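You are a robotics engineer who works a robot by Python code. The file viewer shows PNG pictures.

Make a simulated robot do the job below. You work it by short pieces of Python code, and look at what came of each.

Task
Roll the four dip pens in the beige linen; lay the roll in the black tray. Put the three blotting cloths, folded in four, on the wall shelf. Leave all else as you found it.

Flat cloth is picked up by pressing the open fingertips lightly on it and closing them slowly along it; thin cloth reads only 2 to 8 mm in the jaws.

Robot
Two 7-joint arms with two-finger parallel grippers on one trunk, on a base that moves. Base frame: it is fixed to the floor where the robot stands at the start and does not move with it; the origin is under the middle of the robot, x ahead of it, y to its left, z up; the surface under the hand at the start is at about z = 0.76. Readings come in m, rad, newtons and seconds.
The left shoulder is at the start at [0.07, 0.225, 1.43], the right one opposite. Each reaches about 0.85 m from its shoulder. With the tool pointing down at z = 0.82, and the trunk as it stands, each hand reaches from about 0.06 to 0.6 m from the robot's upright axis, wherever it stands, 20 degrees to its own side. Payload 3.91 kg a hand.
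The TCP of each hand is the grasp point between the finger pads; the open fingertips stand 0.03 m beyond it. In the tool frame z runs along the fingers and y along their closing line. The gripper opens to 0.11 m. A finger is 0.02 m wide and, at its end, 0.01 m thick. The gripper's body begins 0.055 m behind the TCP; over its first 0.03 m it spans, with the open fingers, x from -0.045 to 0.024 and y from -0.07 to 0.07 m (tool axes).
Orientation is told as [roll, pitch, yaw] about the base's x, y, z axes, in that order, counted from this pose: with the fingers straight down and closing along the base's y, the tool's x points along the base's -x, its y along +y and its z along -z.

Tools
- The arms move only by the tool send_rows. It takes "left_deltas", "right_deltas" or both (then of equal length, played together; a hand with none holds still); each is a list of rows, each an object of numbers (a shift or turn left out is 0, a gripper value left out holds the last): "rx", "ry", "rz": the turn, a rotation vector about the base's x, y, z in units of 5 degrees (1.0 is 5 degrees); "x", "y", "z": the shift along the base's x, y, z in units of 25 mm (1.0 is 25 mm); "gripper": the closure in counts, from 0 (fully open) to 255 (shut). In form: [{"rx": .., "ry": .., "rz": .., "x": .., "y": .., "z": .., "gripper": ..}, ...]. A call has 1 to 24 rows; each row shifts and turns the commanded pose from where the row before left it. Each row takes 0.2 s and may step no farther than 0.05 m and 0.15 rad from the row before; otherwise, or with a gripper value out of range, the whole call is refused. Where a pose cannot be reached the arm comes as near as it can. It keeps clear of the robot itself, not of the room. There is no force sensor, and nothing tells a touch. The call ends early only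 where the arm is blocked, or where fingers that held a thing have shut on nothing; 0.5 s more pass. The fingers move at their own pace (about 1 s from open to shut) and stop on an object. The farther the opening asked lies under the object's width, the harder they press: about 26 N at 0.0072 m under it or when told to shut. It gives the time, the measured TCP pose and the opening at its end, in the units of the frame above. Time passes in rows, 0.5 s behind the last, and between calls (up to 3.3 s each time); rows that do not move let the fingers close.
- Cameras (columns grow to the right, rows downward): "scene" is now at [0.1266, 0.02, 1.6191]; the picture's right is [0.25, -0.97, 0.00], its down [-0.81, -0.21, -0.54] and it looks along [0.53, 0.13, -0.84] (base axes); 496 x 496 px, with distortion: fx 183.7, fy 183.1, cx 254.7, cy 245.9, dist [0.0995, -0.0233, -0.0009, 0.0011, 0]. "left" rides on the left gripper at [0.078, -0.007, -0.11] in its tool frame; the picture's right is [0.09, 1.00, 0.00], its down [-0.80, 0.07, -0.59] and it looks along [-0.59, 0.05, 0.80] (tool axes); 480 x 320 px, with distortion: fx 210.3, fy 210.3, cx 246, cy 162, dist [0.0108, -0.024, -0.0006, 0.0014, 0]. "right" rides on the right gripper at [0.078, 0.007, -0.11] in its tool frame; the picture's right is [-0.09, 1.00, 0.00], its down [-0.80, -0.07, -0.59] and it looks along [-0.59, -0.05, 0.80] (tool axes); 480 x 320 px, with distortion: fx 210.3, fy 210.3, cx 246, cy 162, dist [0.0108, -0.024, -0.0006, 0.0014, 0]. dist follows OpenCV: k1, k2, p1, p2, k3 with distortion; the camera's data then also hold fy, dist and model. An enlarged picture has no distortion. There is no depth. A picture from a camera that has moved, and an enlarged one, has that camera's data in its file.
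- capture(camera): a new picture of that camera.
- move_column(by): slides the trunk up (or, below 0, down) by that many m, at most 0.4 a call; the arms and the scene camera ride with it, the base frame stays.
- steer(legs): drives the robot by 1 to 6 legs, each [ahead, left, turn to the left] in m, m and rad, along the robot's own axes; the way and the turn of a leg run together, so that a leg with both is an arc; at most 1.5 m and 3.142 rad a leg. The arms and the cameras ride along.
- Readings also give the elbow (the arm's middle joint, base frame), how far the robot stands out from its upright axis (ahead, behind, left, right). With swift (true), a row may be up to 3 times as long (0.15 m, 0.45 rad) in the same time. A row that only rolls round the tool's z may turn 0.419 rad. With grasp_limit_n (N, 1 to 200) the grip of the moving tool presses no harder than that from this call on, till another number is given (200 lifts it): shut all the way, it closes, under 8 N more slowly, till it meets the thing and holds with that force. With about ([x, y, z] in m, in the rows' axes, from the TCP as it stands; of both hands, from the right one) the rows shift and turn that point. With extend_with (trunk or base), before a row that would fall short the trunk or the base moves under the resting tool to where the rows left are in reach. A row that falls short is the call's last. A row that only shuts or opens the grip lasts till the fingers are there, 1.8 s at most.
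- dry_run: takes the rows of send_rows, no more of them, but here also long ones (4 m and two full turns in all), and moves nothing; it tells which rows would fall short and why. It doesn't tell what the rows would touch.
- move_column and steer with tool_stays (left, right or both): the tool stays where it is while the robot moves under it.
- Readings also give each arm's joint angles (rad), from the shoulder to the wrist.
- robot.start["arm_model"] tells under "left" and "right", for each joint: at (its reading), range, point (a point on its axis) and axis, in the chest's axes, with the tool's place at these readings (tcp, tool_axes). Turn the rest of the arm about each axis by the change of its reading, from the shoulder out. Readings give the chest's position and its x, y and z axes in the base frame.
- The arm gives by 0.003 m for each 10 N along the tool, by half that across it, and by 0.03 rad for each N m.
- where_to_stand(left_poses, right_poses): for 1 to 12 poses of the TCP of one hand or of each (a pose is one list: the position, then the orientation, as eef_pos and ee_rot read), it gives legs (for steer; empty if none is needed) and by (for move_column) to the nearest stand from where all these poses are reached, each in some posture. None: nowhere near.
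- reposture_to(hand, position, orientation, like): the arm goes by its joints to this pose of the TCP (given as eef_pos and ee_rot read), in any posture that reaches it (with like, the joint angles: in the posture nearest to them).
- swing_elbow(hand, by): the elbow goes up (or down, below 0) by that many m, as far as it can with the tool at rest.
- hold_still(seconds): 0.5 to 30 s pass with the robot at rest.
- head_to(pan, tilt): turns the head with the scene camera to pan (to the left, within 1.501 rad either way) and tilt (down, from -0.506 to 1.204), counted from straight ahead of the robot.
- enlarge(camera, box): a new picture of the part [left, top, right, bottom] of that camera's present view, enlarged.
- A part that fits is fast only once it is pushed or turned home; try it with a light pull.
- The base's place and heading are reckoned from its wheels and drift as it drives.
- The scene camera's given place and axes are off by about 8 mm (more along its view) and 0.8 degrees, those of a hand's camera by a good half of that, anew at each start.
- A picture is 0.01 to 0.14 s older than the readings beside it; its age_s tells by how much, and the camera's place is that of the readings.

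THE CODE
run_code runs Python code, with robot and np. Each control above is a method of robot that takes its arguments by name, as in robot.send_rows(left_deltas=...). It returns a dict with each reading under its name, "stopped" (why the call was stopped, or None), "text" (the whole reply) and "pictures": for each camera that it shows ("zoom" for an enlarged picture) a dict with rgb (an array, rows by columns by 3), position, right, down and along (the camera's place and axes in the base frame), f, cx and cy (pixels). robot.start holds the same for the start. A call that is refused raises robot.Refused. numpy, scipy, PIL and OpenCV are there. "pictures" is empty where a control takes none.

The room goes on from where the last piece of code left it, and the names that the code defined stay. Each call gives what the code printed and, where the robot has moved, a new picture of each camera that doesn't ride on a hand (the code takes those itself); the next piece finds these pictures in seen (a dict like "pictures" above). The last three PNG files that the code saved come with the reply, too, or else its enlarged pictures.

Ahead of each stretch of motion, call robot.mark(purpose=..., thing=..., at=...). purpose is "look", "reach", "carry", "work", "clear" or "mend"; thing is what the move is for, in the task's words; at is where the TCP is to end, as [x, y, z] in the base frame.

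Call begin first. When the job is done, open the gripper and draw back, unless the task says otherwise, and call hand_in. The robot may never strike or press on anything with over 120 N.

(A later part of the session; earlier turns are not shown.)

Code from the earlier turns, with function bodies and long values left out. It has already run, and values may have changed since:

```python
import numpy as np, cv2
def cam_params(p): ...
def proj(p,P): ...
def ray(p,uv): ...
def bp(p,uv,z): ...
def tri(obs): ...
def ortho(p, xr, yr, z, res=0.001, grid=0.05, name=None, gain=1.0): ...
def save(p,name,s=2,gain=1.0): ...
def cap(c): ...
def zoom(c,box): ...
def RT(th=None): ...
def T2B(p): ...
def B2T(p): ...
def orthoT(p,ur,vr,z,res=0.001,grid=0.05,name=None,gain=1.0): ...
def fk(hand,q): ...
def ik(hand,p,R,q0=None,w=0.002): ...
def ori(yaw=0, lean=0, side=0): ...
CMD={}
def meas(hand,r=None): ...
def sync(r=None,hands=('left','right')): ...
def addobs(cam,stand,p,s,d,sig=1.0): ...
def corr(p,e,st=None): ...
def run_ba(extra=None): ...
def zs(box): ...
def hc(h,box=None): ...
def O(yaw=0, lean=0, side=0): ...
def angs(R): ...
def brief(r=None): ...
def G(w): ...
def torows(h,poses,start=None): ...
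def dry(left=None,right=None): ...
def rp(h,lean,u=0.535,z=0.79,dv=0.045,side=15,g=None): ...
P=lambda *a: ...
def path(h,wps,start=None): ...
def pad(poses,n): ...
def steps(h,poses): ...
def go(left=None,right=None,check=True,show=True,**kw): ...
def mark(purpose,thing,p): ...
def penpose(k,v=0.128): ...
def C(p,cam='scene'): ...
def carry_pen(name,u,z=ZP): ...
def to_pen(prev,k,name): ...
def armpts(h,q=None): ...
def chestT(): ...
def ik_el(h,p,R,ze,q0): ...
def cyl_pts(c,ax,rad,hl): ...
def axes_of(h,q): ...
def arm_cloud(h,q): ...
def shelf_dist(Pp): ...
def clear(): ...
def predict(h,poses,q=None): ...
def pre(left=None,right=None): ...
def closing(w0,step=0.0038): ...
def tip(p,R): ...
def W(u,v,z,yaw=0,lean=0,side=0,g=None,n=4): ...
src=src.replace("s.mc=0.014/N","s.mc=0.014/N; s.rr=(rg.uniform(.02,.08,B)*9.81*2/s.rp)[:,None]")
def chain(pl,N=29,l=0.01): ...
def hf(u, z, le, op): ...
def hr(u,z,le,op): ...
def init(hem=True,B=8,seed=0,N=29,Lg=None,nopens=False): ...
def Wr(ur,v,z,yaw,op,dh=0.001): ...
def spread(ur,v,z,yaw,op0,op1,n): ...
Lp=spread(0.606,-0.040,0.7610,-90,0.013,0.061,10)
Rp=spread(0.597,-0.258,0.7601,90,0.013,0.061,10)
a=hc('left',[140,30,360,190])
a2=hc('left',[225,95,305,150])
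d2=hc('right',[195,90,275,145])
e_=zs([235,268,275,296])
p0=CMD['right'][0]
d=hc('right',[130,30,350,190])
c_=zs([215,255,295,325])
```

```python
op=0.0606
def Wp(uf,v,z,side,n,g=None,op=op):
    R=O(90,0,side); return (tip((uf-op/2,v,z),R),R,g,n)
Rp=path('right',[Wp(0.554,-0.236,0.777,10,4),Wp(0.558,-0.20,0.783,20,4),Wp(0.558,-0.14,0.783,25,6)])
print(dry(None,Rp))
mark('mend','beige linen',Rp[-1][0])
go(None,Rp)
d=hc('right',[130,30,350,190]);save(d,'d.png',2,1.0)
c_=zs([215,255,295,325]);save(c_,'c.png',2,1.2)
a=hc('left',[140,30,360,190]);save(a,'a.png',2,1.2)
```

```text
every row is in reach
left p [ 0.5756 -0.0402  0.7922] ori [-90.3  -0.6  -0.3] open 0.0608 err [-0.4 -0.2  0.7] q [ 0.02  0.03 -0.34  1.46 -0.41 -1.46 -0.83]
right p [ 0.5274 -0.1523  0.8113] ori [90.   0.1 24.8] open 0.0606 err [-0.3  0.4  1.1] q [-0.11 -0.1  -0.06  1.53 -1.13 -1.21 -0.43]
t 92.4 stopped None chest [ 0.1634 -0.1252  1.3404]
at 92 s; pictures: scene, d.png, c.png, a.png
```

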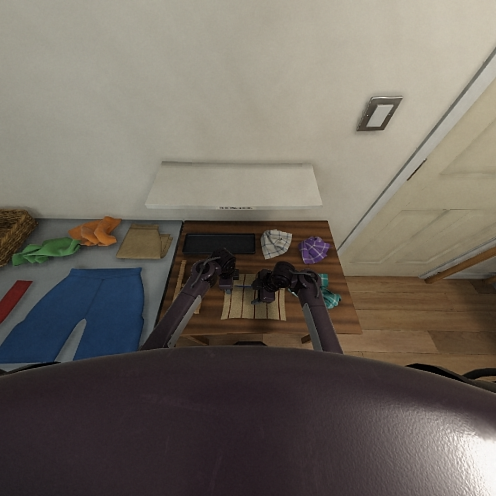

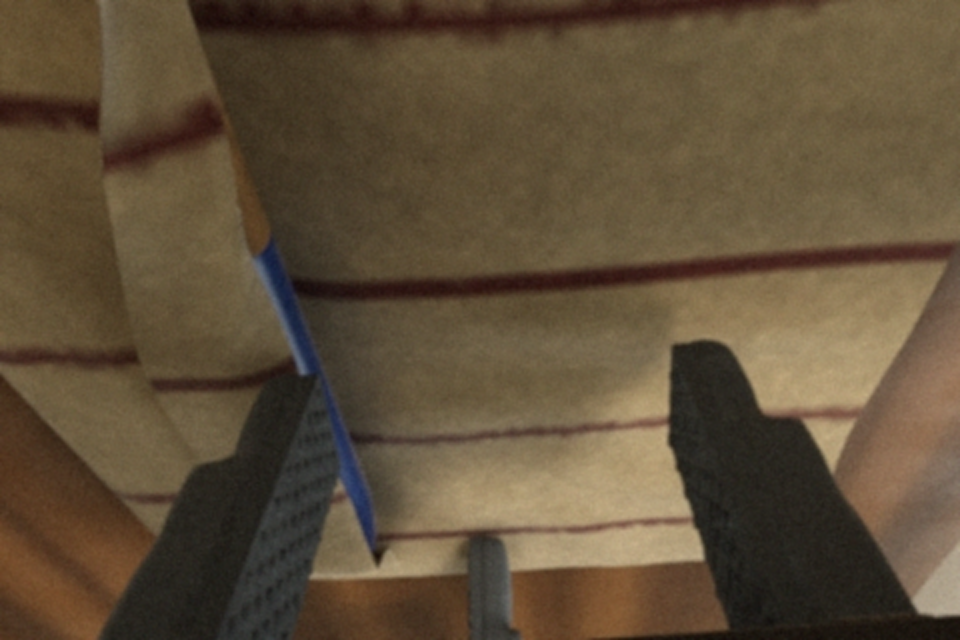

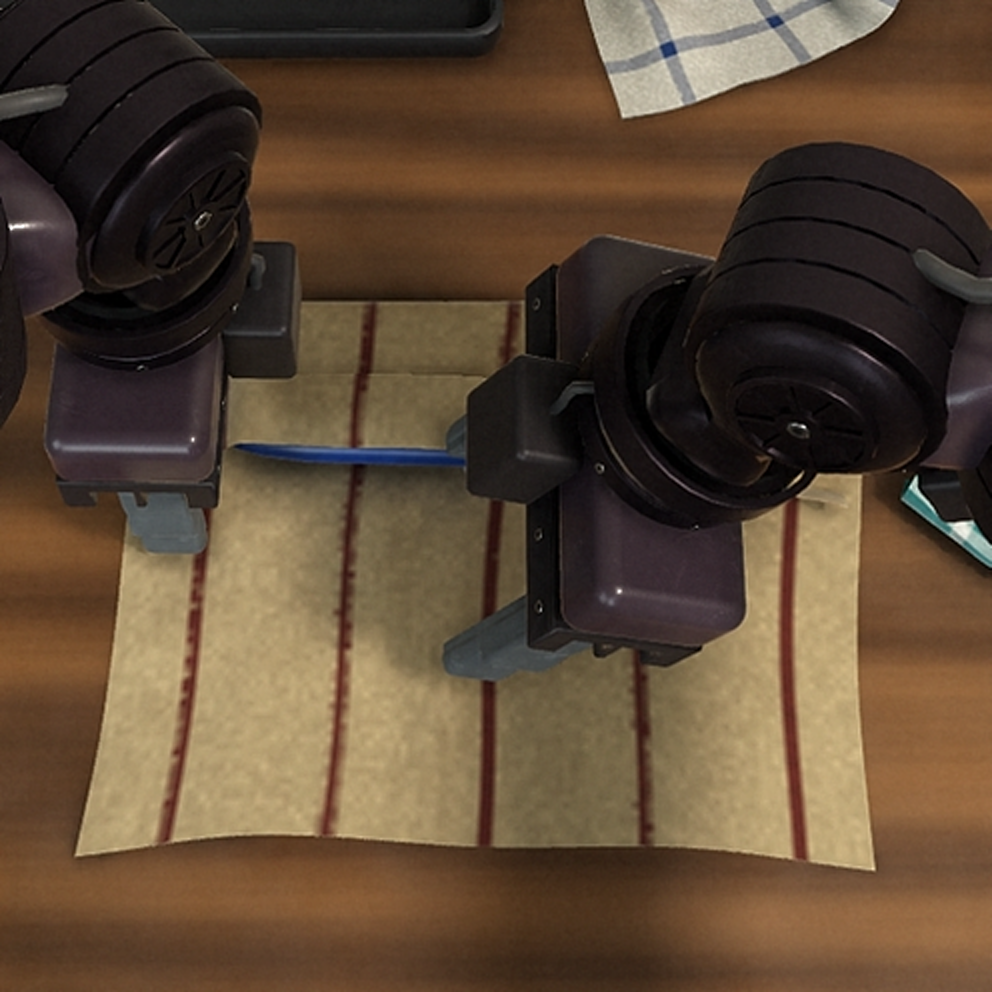

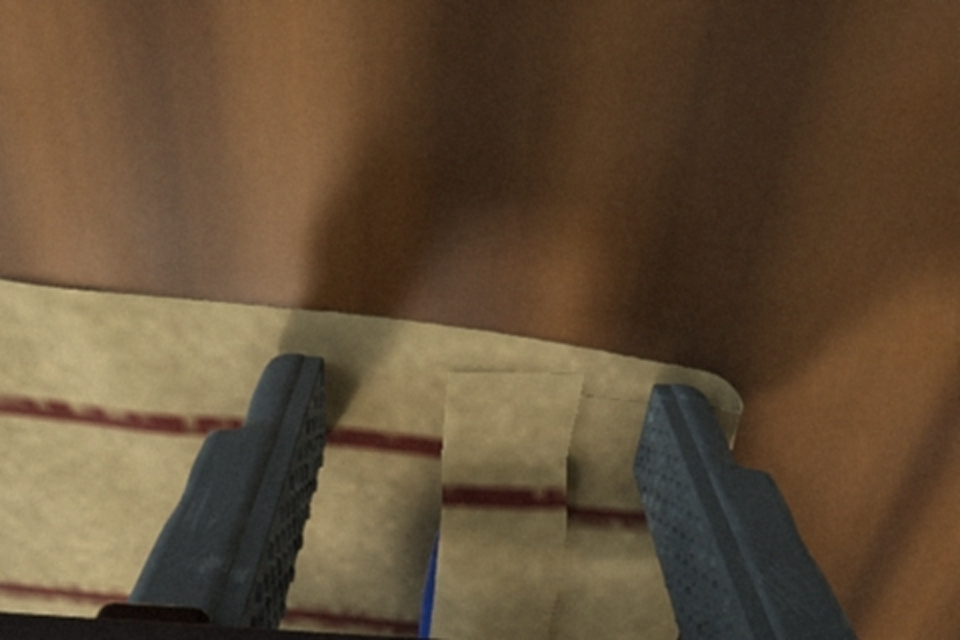

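```python
Rp=path('right',[Wp(0.557,-0.16,0.797,28,3),Wp(0.572,-0.215,0.803,33,4),Wp(0.573,-0.238,0.792,35,3)])
go(None,Rp)
d=hc('right',[130,30,350,190]);save(d,'d.png',2,1.2)
c_=zs([215,255,295,325]);save(c_,'c.png',2,1.2)
```

```text
left p [ 0.5755 -0.0401  0.7922] ori [-90.3  -0.6  -0.2] open 0.0608 err [-0.5 -0.1  0.7] q [ 0.01  0.03 -0.34  1.47 -0.41 -1.47 -0.83]
right p [ 0.5422 -0.2552  0.8172] ori [89.7  0.1 35.1] open 0.0606 err [-0.5 -0.   0.6] q [ 0.01  0.3  -0.08  1.45 -1.41 -0.64 -0.14]
t 94.9 stopped None chest [ 0.1636 -0.126   1.3396]
at 95 s; pictures: scene, d.png, c.png
```

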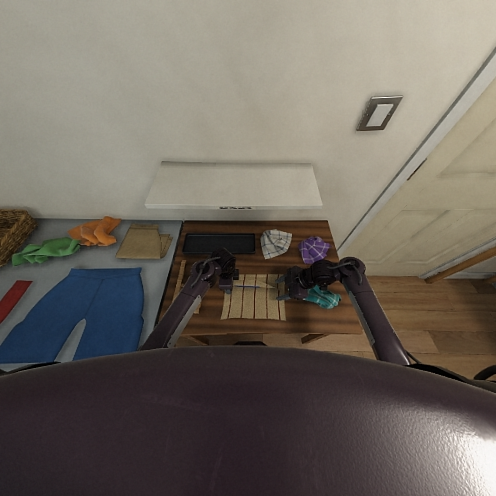

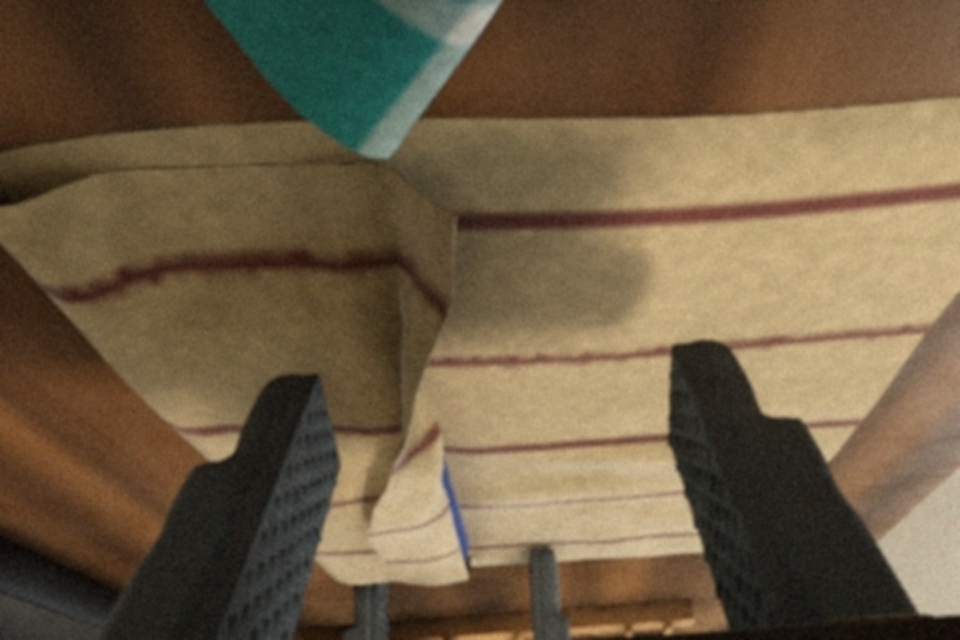

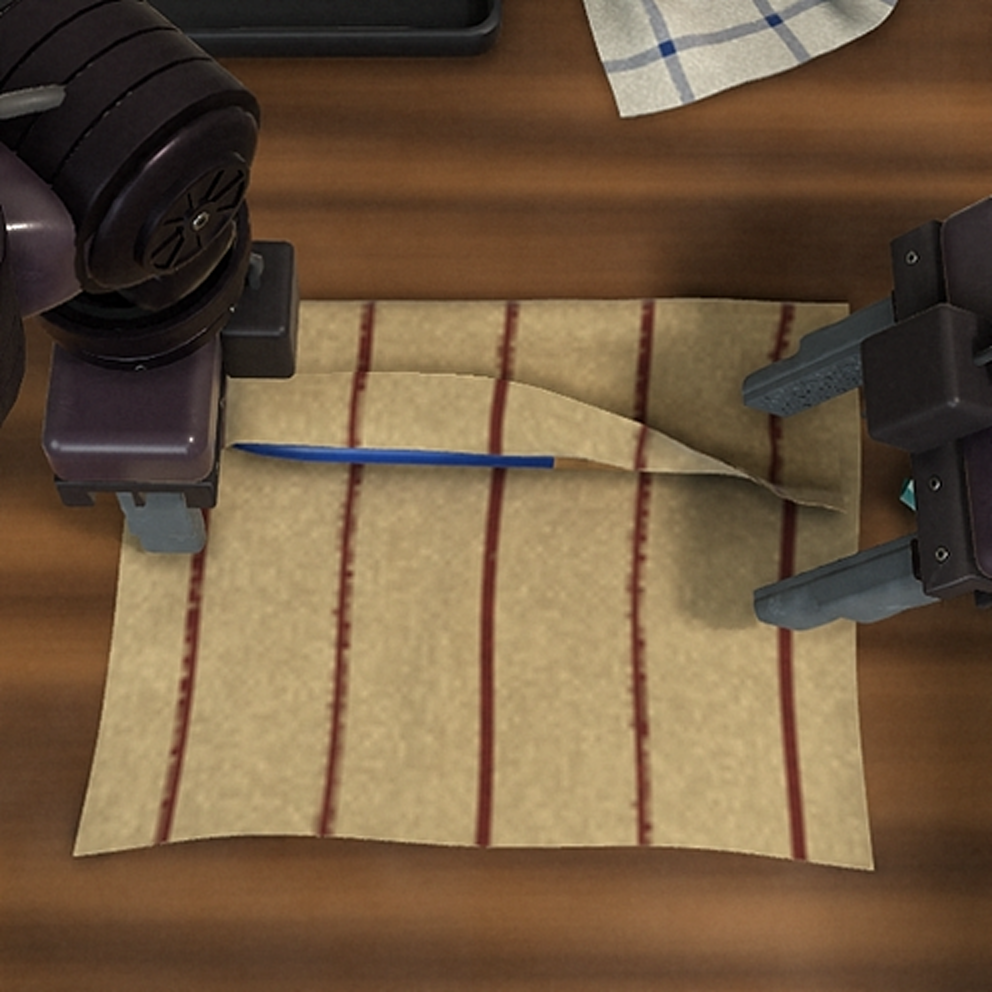

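```python
Rp=path('right',[Wp(0.566,-0.228,0.781,12,4),Wp(0.5625,-0.205,0.7795,6,3),Wp(0.567,-0.165,0.7795,6,5)])
mark('mend','beige linen',Rp[-1][0])
go(None,Rp)
d=hc('right',[130,30,350,190]);save(d,'d.png',2,1.2)
c_=zs([215,255,295,325]);save(c_,'c.png',2,1.2)
a=hc('left',[140,30,360,190]);save(a,'a.png',2,1.2)
```

```text
left p [ 0.5755 -0.0399  0.7922] ori [-90.3  -0.6  -0.3] open 0.0608 err [-0.4  0.1  0.7] q [ 0.01  0.03 -0.34  1.47 -0.41 -1.46 -0.83]
right p [ 0.5365 -0.1682  0.8097] ori [89.8  0.1  5.9] open 0.0606 err [-0.2 -0.   0.4] q [ 0.15  0.15 -0.5   1.47 -1.24 -1.26  0.16]
t 97.7 stopped None chest [ 0.1638 -0.1254  1.3402]
at 98 s; pictures: scene, d.png, c.png, a.png
```

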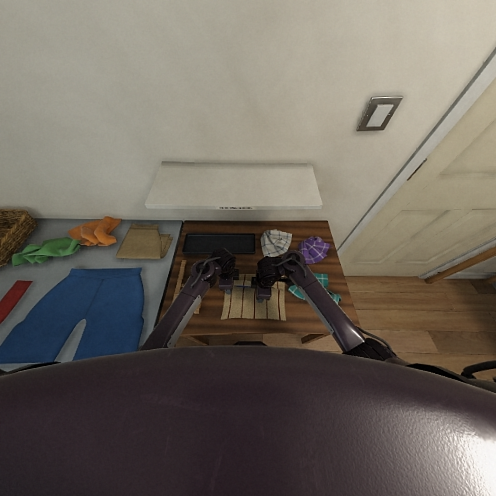

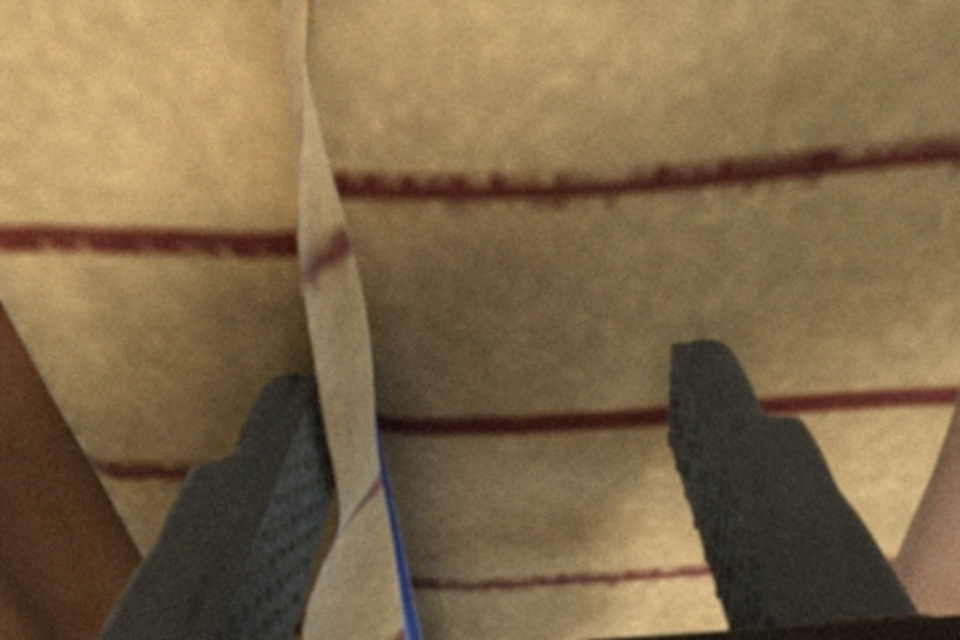

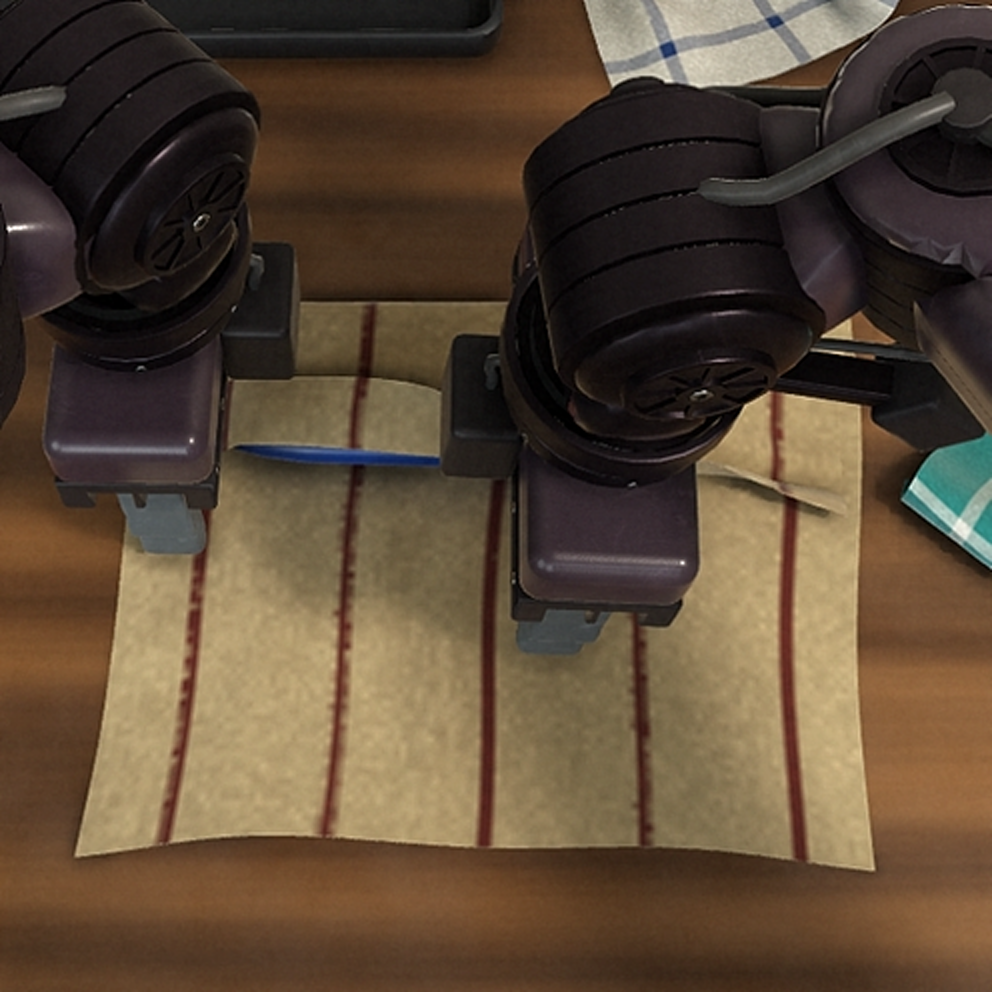

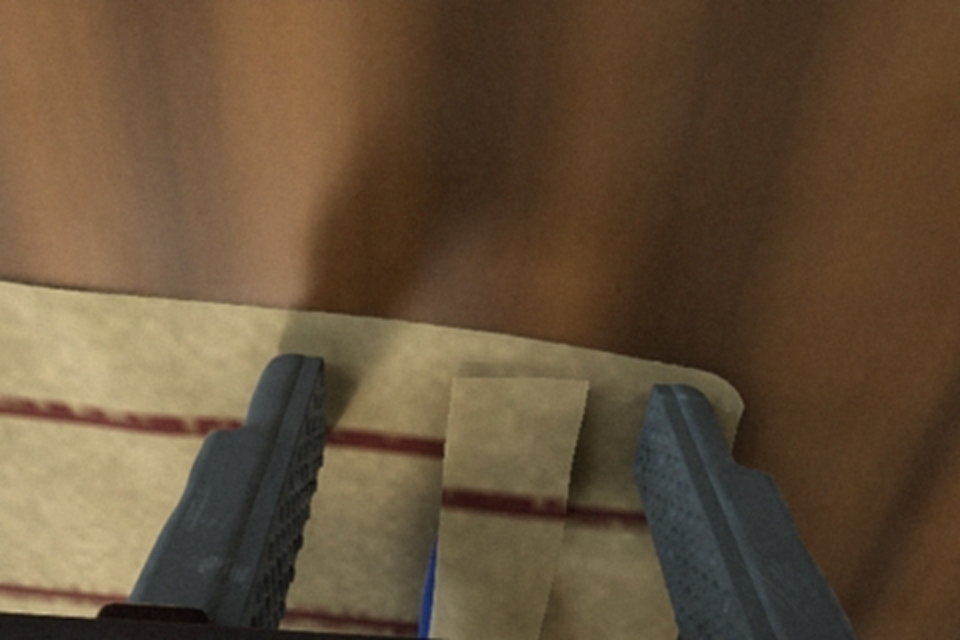

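```python
Rp=path('right',[Wp(0.569,-0.13,0.7815,19,5),Wp(0.556,-0.125,0.7815,20,3),Wp(0.543,-0.125,0.774,20,3)])
print(dry(None,Rp))
go(None,Rp)
d=hc('right',[130,30,350,190]);save(d,'d.png',2,1.2)
c_=zs([215,255,295,325]);save(c_,'c.png',2,1.2)
a=hc('left',[140,30,360,190]);save(a,'a.png',2,1.2)
```

```text
every row is in reach
left p [ 0.5754 -0.0399  0.7922] ori [-90.3  -0.6  -0.3] open 0.0608 err [-0.5  0.1  0.7] q [ 0.01  0.03 -0.34  1.46 -0.41 -1.46 -0.83]
right p [ 0.5121 -0.135   0.8033] ori [89.8  0.2 19.8] open 0.0606 err [-0.6  0.2  1.1] q [ 0.05  0.21 -0.52  1.54 -1.09 -1.    0.03]
t 100.2 stopped None chest [ 0.1635 -0.1254  1.3403]
at 100 s; pictures: scene, d.png, c.png, a.png
```

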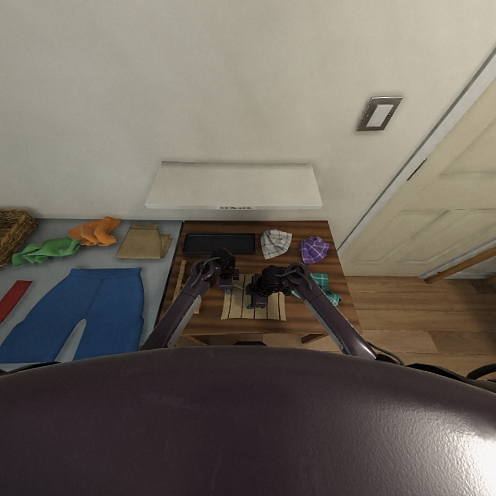

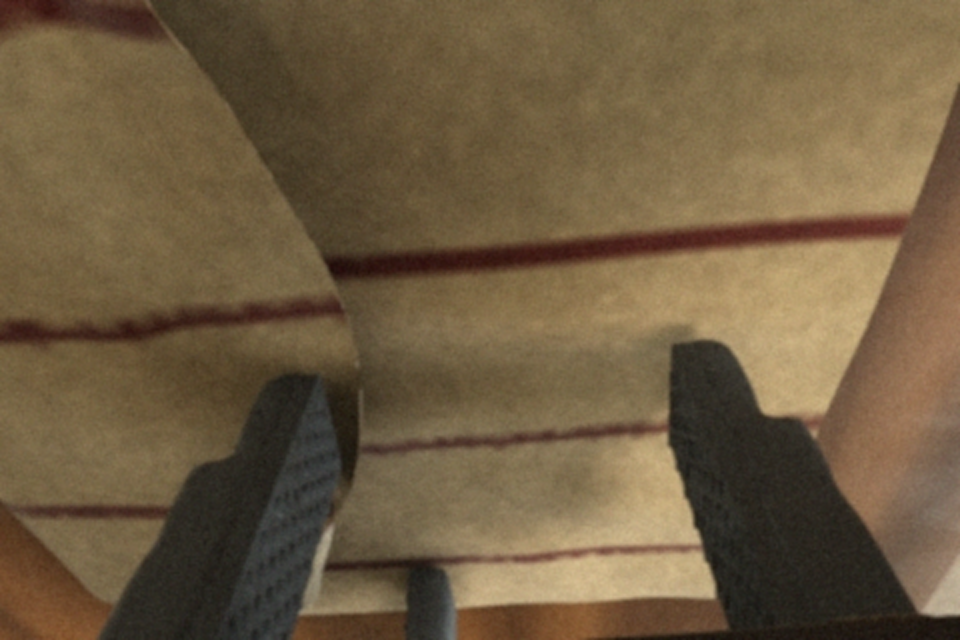

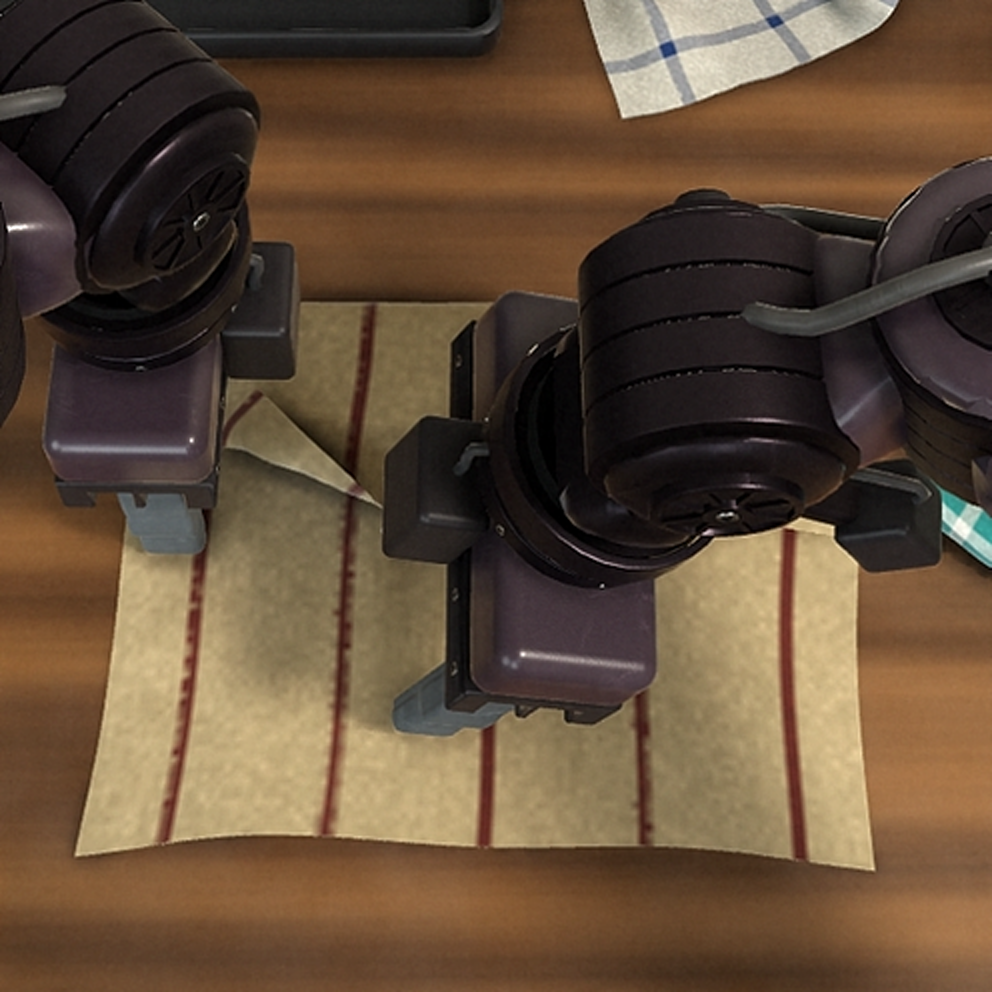

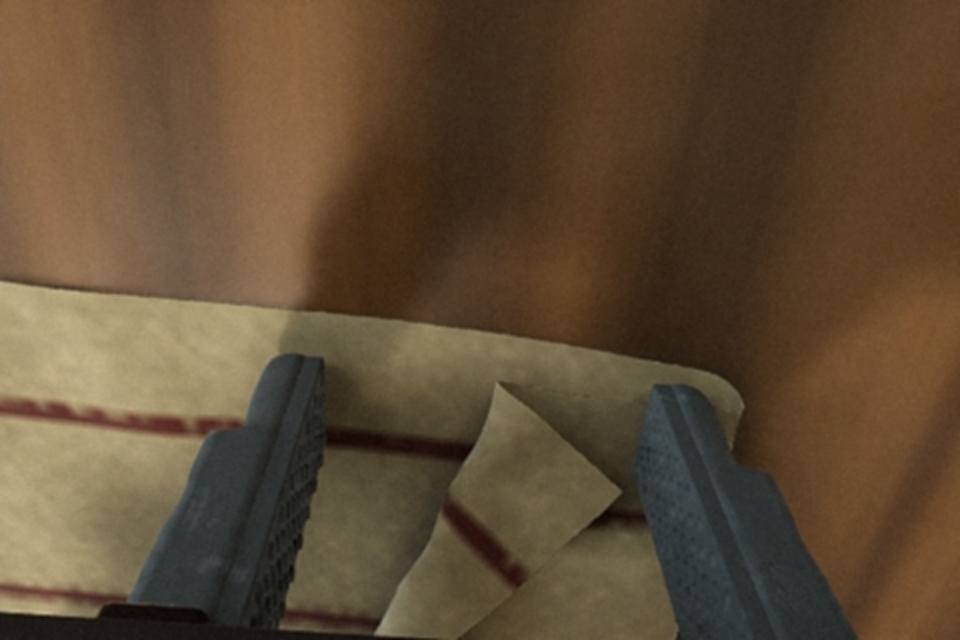

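```python
Xs,err=tri([(a,(520/2,583/2)),(c_,(260/2,393/2))]); print(Xs,err, bp(a,(622/2,492/2),Xs[2]-0.003), bp(a,(498/2,383/2),0.764))
```

```text
[ 0.5842 -0.0677  0.7772] [0.00029909823561814313, 0.00029909823561822955] [[ 0.6011 -0.0466  0.7742]] [[ 0.5766 -0.0314  0.764 ]]
at 100 s; pictures: none, as the robot has not moved
```

```python
p0=CMD['left'][0]
mark('mend','beige linen',p0+[-0.064,0,0.003])
go(path('left',[(p0+[-0.003,-0.002,0.004],None,None,2),(p0+[-0.035,-0.002,0.004],None,None,5),(p0+[-0.064,0.0,0.003],None,None,4)]))
c_=zs([215,255,295,325]);save(c_,'c.png',2,1.2)
a=hc('left',[140,30,360,190]);save(a,'a.png',2,1.2)
```

```text
left p [ 0.512  -0.04    0.7948] ori [-90.3  -0.7  -0.3] open 0.0608 err [0.1 0.  0.3] q [-0.16  0.1  -0.39  1.66 -0.4  -1.47 -0.77]
right p [ 0.5124 -0.1351  0.8029] ori [89.8  0.2 19.8] open 0.0606 err [-0.3  0.1  0.7] q [ 0.05  0.21 -0.52  1.54 -1.08 -1.    0.03]
t 102.9 stopped None chest [ 0.1633 -0.1252  1.3402]
at 103 s; pictures: scene, c.png, a.png
```

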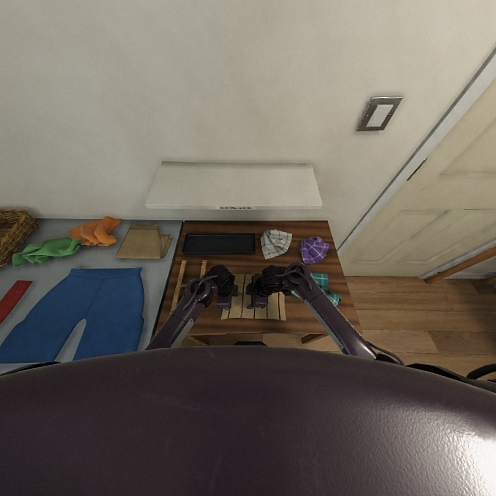

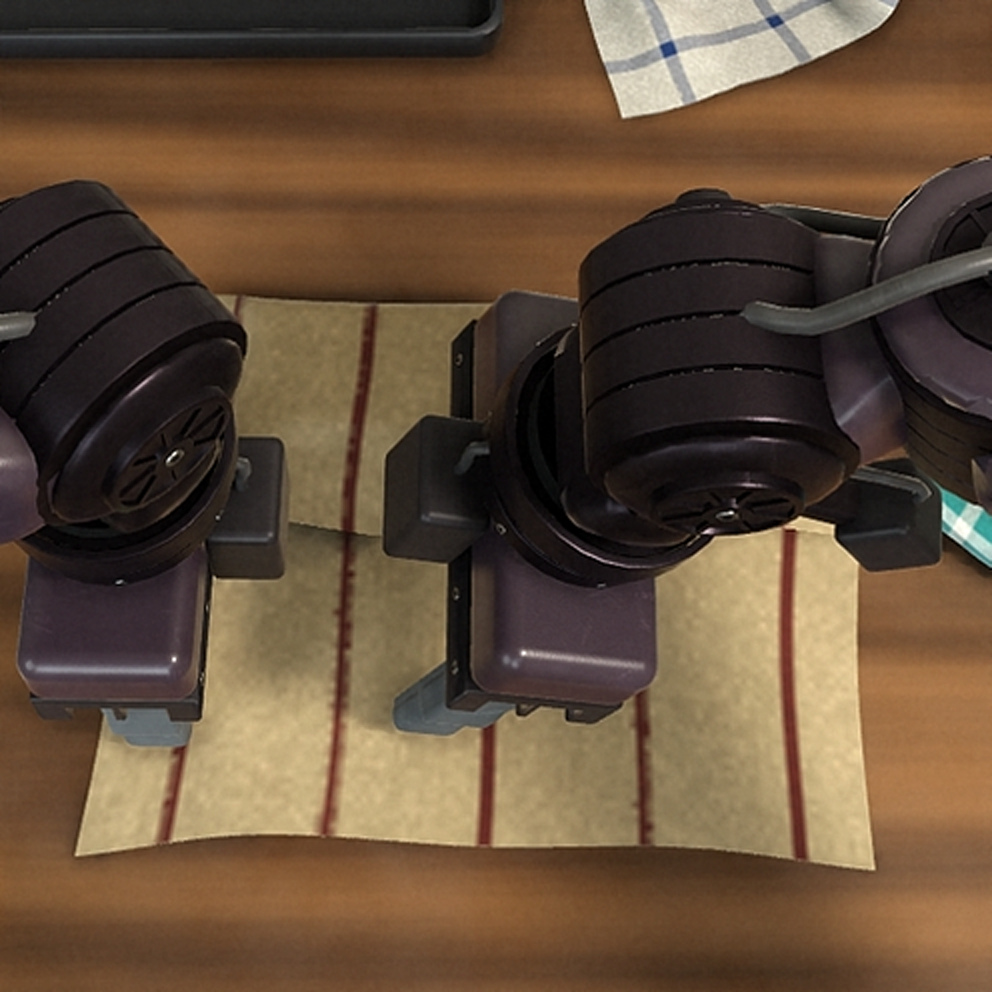

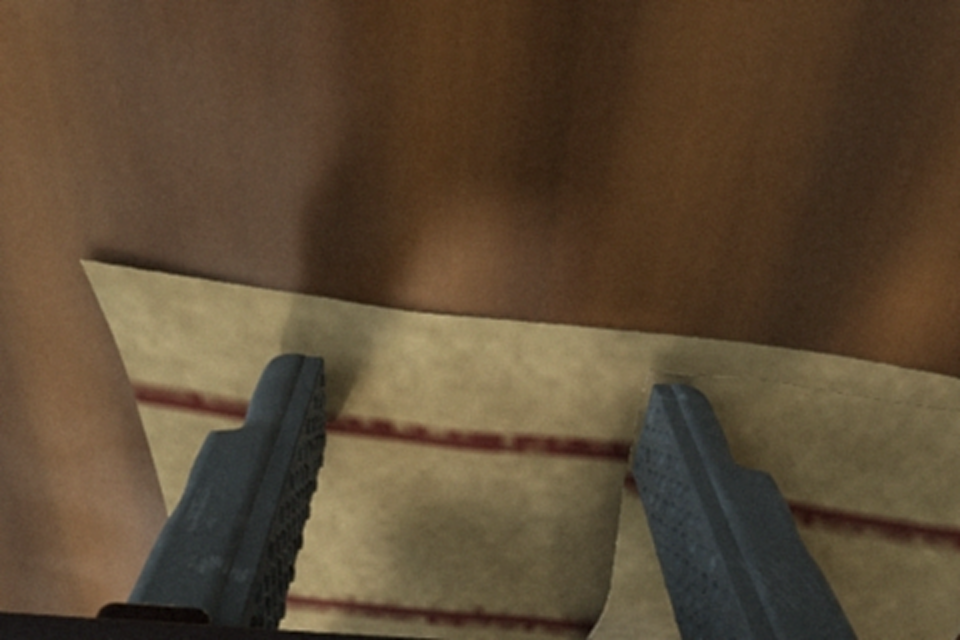

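```python
src2=src.replace("def run(s,T,h0=None,h1=None,dt=1e-4,snap=True):","def run(s,T,h0=None,h1=None,dt=1e-4,snap=True,pin=None,damp=8):\n        if pin is not None: p0=s.x[:,:2].copy()")
src2=src2.replace("            if it%10==9:","            if pin is not None: Fo[:,:2]+=300*(p0+(np.array(pin)-p0)*(it+1)/n-s.x[:,:2])-0.3*s.v[:,:2]\n            if it%10==9:")
src2=src2.replace("-8*s.v[:,:F]","-damp*s.v[:,:F]")
exec(src2)
def init2(edge=0.540,B=8,seed=0,N=29,Lg=(0.008,0.012)):
    l=0.28/(N-1)
    arcp=[0.6135+0.0115j+0.0103*np.exp(1j*a) for a in np.linspace(np.pi/2,-np.pi/2,12)]
    c=chain([edge+0.0215j,0.605+0.0218j]+arcp+[0.3+0.0012j],N=N,l=l)[::-1]
    S=Sim(B=B,seed=seed,N=N,poly=c,pens=np.array([0.569,0.5835,0.598,0.6125])+0.0097j)
    S.kb=(np.linspace(*Lg,B)**3*0.49/S.l)[:,None]
    S.run(0.15,damp=300,snap=False); S.run(0.3); return S
A0=init2(0.536); print(A0.x[0,0])
def pn(u,z,ang,l=0.01): # edge at (u,z); the cloth leaves toward ang
    return [u+1j*z,u+1j*z+l*np.exp(1j*np.radians(ang))]
S=A0.copy(); S.snap()
for u,z,an in [(0.47,0.07,-45),(0.55,0.128,-85),(0.585,0.14,-100),(0.66,0.10,-140),(0.695,0.04,-160),(0.69,0.012,-170)]: S.run(0.5,pin=pn(u,z,an))
S.run(0.5); S.show('s.png'); A1=S; print(S.turns().round(2))
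```

```text
(0.4418441567568481+0.001199052826586191j)
[[1.17 1.36 1.45 1.48]
 [1.17 1.42 1.47 1.49]
 [1.4  1.47 1.49 1.5 ]
 [1.15 1.4  1.47 1.5 ]
 [1.12 1.28 1.42 1.47]
 [1.16 1.41 1.47 1.5 ]
 [1.35 1.45 1.48 1.5 ]
 [1.18 1.42 1.47 1.49]]
at 103 s; pictures: s.png
```

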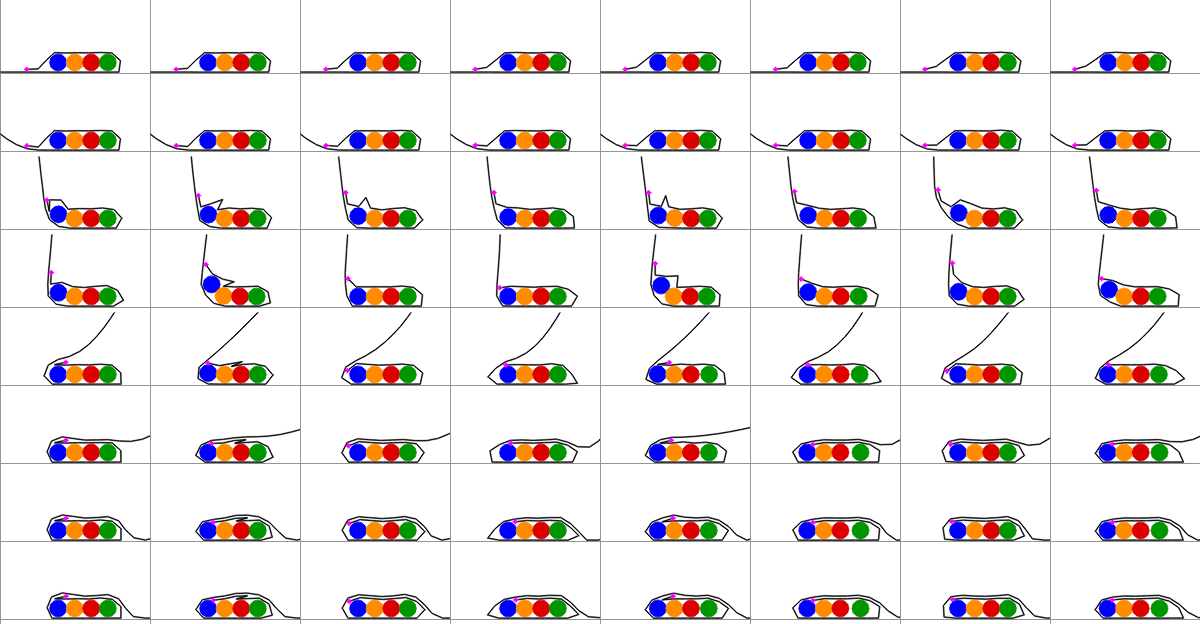

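```python
A0=init2(0.560); print(A0.x[0,0])
S=A0.copy(); S.snap()
for u,z,an in [(0.45,0.075,-45),(0.54,0.145,-85),(0.60,0.15,-105),(0.68,0.105,-140),(0.712,0.04,-165),(0.705,0.012,-170)]: S.run(0.4,pin=pn(u,z,an),snap=u in (0.54,0.68))
S.run(0.4); print(S.turns().round(2).T); c=S.x[:,S.N:S.N+4].real; print(c.round(3).T)
g=c[:,3].mean(); A1=S.copy()
S.put(0,[g-0.004,0.03,0,0]); S.run(0.2,[g-0.004,0.0205,0,0],snap=False); S.run(0.5,[g-0.044,0.0205,0,0]); S.run(0.5,[g-0.084,0.0205,0,0]); S.run(0.3,[g-0.084,0.06,0,0]); print(S.turns().round(2).T)
A2=S.copy(); m=S.x[:,S.N:S.N+4].real.mean(); S.lim=3
S.put(0,[m,0.05,0,0.09]); S.run(0.2,[m,0.003,0,0.09],snap=False); S.run(0.5,[m,0.003,0,0.05]); S.run(0.5,[m,0.003,0,0.0]); S.run(0.3,[m,0.02,0,0.0]); print(S.op[:,0])
S.run(0.5,[m+0.05,0.03,20,0]); S.run(0.4,[m+0.06,0.012,20,0],snap=False); S.run(0.6,[m+0.06,0.02,20,0.07]); S.run(0.4,[m+0.04,0.08,20,0.07])
S.show('s.png'); print(S.turns().round(2).T)
```

```text
(0.41776487627178216+0.001199052826586191j)
[[1.15 1.15 1.15 1.14 1.15 1.15 1.15 1.14]
 [1.4  1.39 1.39 1.38 1.39 1.39 1.39 1.37]
 [1.47 1.46 1.46 1.46 1.46 1.46 1.46 1.46]
 [1.49 1.48 1.48 1.48 1.48 1.48 1.48 1.48]]
[[0.582 0.582 0.584 0.585 0.581 0.582 0.583 0.582]
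 [0.597 0.596 0.598 0.599 0.596 0.596 0.597 0.596]
 [0.611 0.61  0.612 0.613 0.61  0.61  0.611 0.61 ]
 [0.625 0.625 0.627 0.628 0.624 0.625 0.626 0.625]]
[[1.63 1.79 1.64 1.64 1.64 1.63 1.82 1.64]
 [1.56 1.59 1.56 1.57 1.57 1.56 1.6  1.57]
 [1.55 1.56 1.55 1.55 1.55 1.55 1.56 1.55]
 [1.56 1.56 1.56 1.56 1.56 1.55 1.56 1.56]]
[0.0539 0.0544 0.0511 0.0404 0.0571 0.0352 0.0532 0.034 ]
[[1.81 1.81 1.61 1.43 1.58 1.72 1.85 0.97]
 [1.59 1.11 1.13 1.15 1.55 1.61 1.66 1.7 ]
 [1.09 1.56 1.07 1.03 1.54 1.59 1.67 1.69]
 [1.14 1.91 1.37 1.06 1.55 1.89 1.79 1.61]]
at 103 s; pictures: s.png
```

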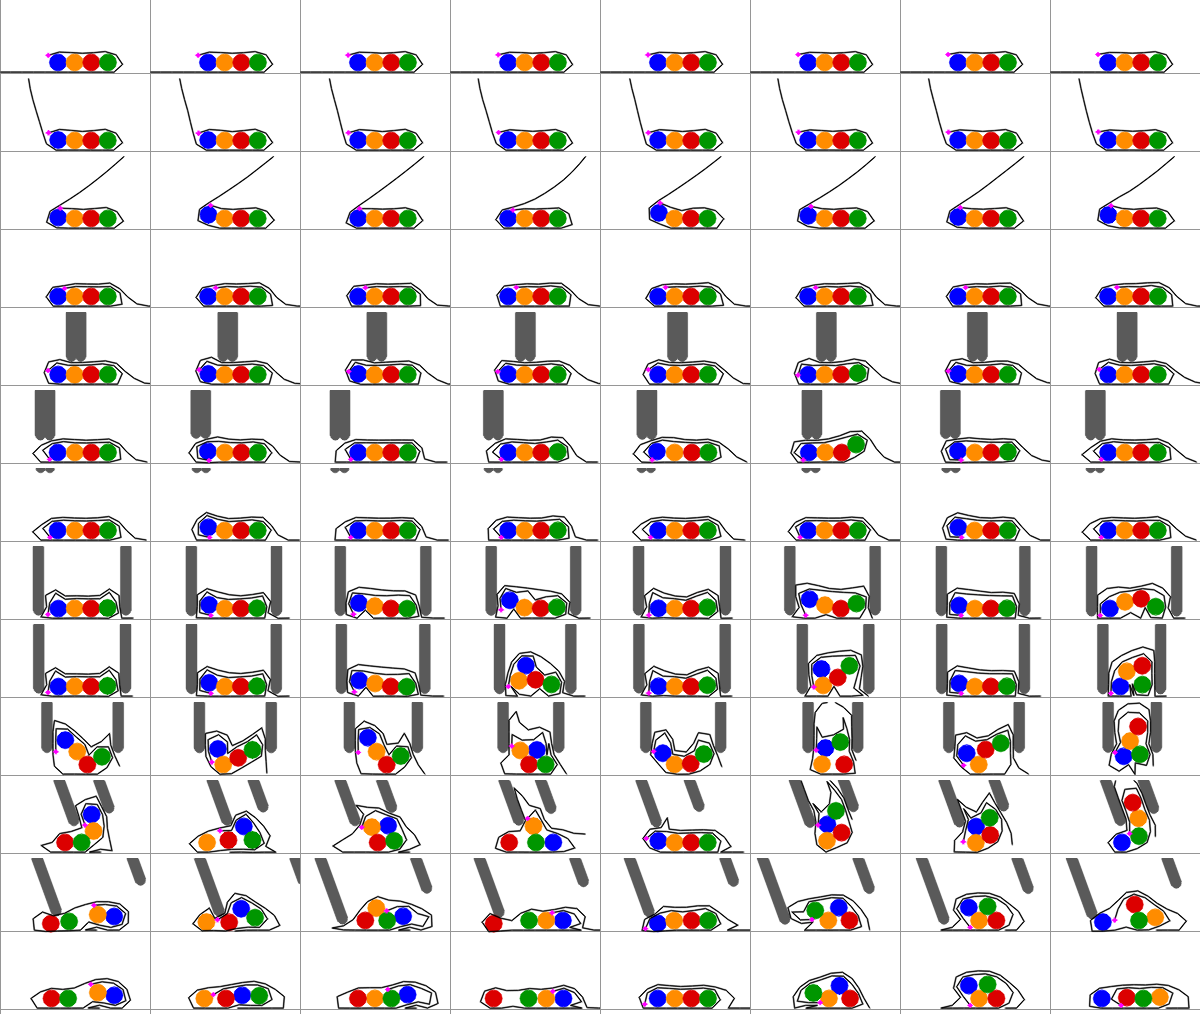

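```python
def ue(v): return 0.3853+(0.2124-v)*(0.4006-0.3853)/(0.754)
Lp=path('left',[W(0.505,-0.045,0.785,-90,10,-3,G(0.03),3),W(0.49,-0.11,0.785,-90,30,-10,255,5),W(0.487,-0.144,0.772,-90,36,-12,None,4)])
Rp=path('right',[W(0.525,-0.135,0.795,90,-3,20,G(0.03),3),W(0.572,-0.146,0.797,90,-8,16,255,5),W(0.58,-0.146,0.786,90,-8,14,None,4)])
pre(Lp,Rp)
for lean in (50,65,80):
    L2_=[Lp[5],Lp[-1],W(0.42,-0.144,0.772,-90,36,-12)[:3],W(0.39,-0.066,0.79,-90,45,0)[:3],W(0.387,-0.066,0.75,-90,lean,0)[:3],W(0.45,-0.066,0.85,-90,35,0)[:3],W(0.55,-0.066,0.90,-90,10,0)[:3],W(0.66,-0.066,0.78,-90,-10,0)[:3]]
    R2_=[Rp[5],Rp[-1],W(0.56,-0.2,0.81,90,0,10)[:3],W(0.39,-0.226,0.79,90,45,0)[:3],W(0.39,-0.226,0.75,90,lean,0)[:3],W(0.45,-0.226,0.85,90,35,0)[:3],W(0.55,-0.226,0.90,90,10,0)[:3],W(0.66,-0.226,0.78,90,-10,0)[:3]]
    print(lean,dry(L2_,R2_))
```

```text
left min shelf 0.167 maxerr 0.0 qend [-0.02  0.42 -1.32  1.7   0.67 -0.78 -0.89] min j6 -1.45
right min shelf 0.051 maxerr 0.0 qend [ 0.47  0.17 -0.64  1.13 -1.39 -0.88  0.33] min j6 -1.03
every row is in reach
50 left hand would fall short: row 8 (row 8: the arm would meet the robot's body; short by 0.053 m and 0.105 rad; another posture of the arm reaches the last pose; with extend_with the robot looks for a place from which the rows are in reach)
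65 left hand would fall short: row 5, 8 (row 5: the arm would meet the robot's body; short by 0.033 m and 0.244 rad; another posture of the arm reaches the last pose; with extend_with the robot looks for a place from which the rows are in reach)
80 left hand would fall short: row 5, 6, 8 (row 5: the arm would meet the robot's body; short by 0.046 m and 0.489 rad; another posture of the arm reaches the last pose; with extend_with the robot looks for a place from which the rows are in reach)
right hand would fall short: row 5, 6 (row 5: joint 3, 6 at its end (1 is at the shoulder); short by 0.021 m and 0.244 rad; another posture of the arm reaches the last pose; with extend_with the robot looks for a place from which the rows are in reach)
at 103 s; pictures: scene
```

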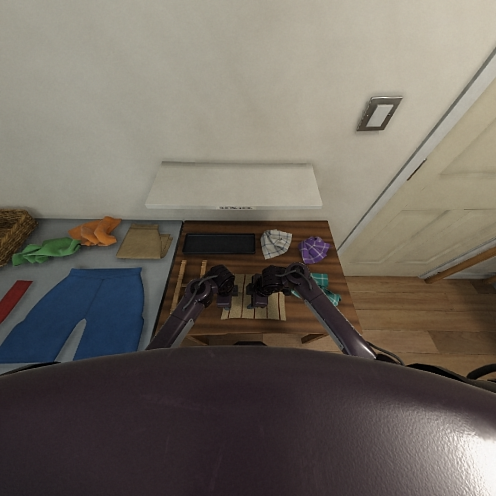

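```python
mark('reach','beige linen',Lp[-1][0])
go(Lp,Rp)
c_=zs([205,245,305,345]);save(c_,'c.png',2,1.2)
a=hc('left');save(a,'a.png',2,1.2)
d=hc('right');save(d,'d.png',2,1.2)
```

```text
left p [ 0.4697 -0.1373  0.7959] ori [-90.  36. -12.] open 0.0 err [-0.   0.4  0.2] q [ 0.06  0.45 -1.41  1.7   0.69 -0.81 -0.8 ]
right p [ 0.5836 -0.1533  0.816 ] ori [89.9 -8.2 14.1] open 0.0 err [-0.4 -0.   1.2] q [ 0.43  0.13 -0.55  1.13 -1.41 -0.96  0.29]
t 105.6 stopped None chest [ 0.1638 -0.1251  1.3407]
at 106 s; pictures: scene, c.png, a.png, d.png
```

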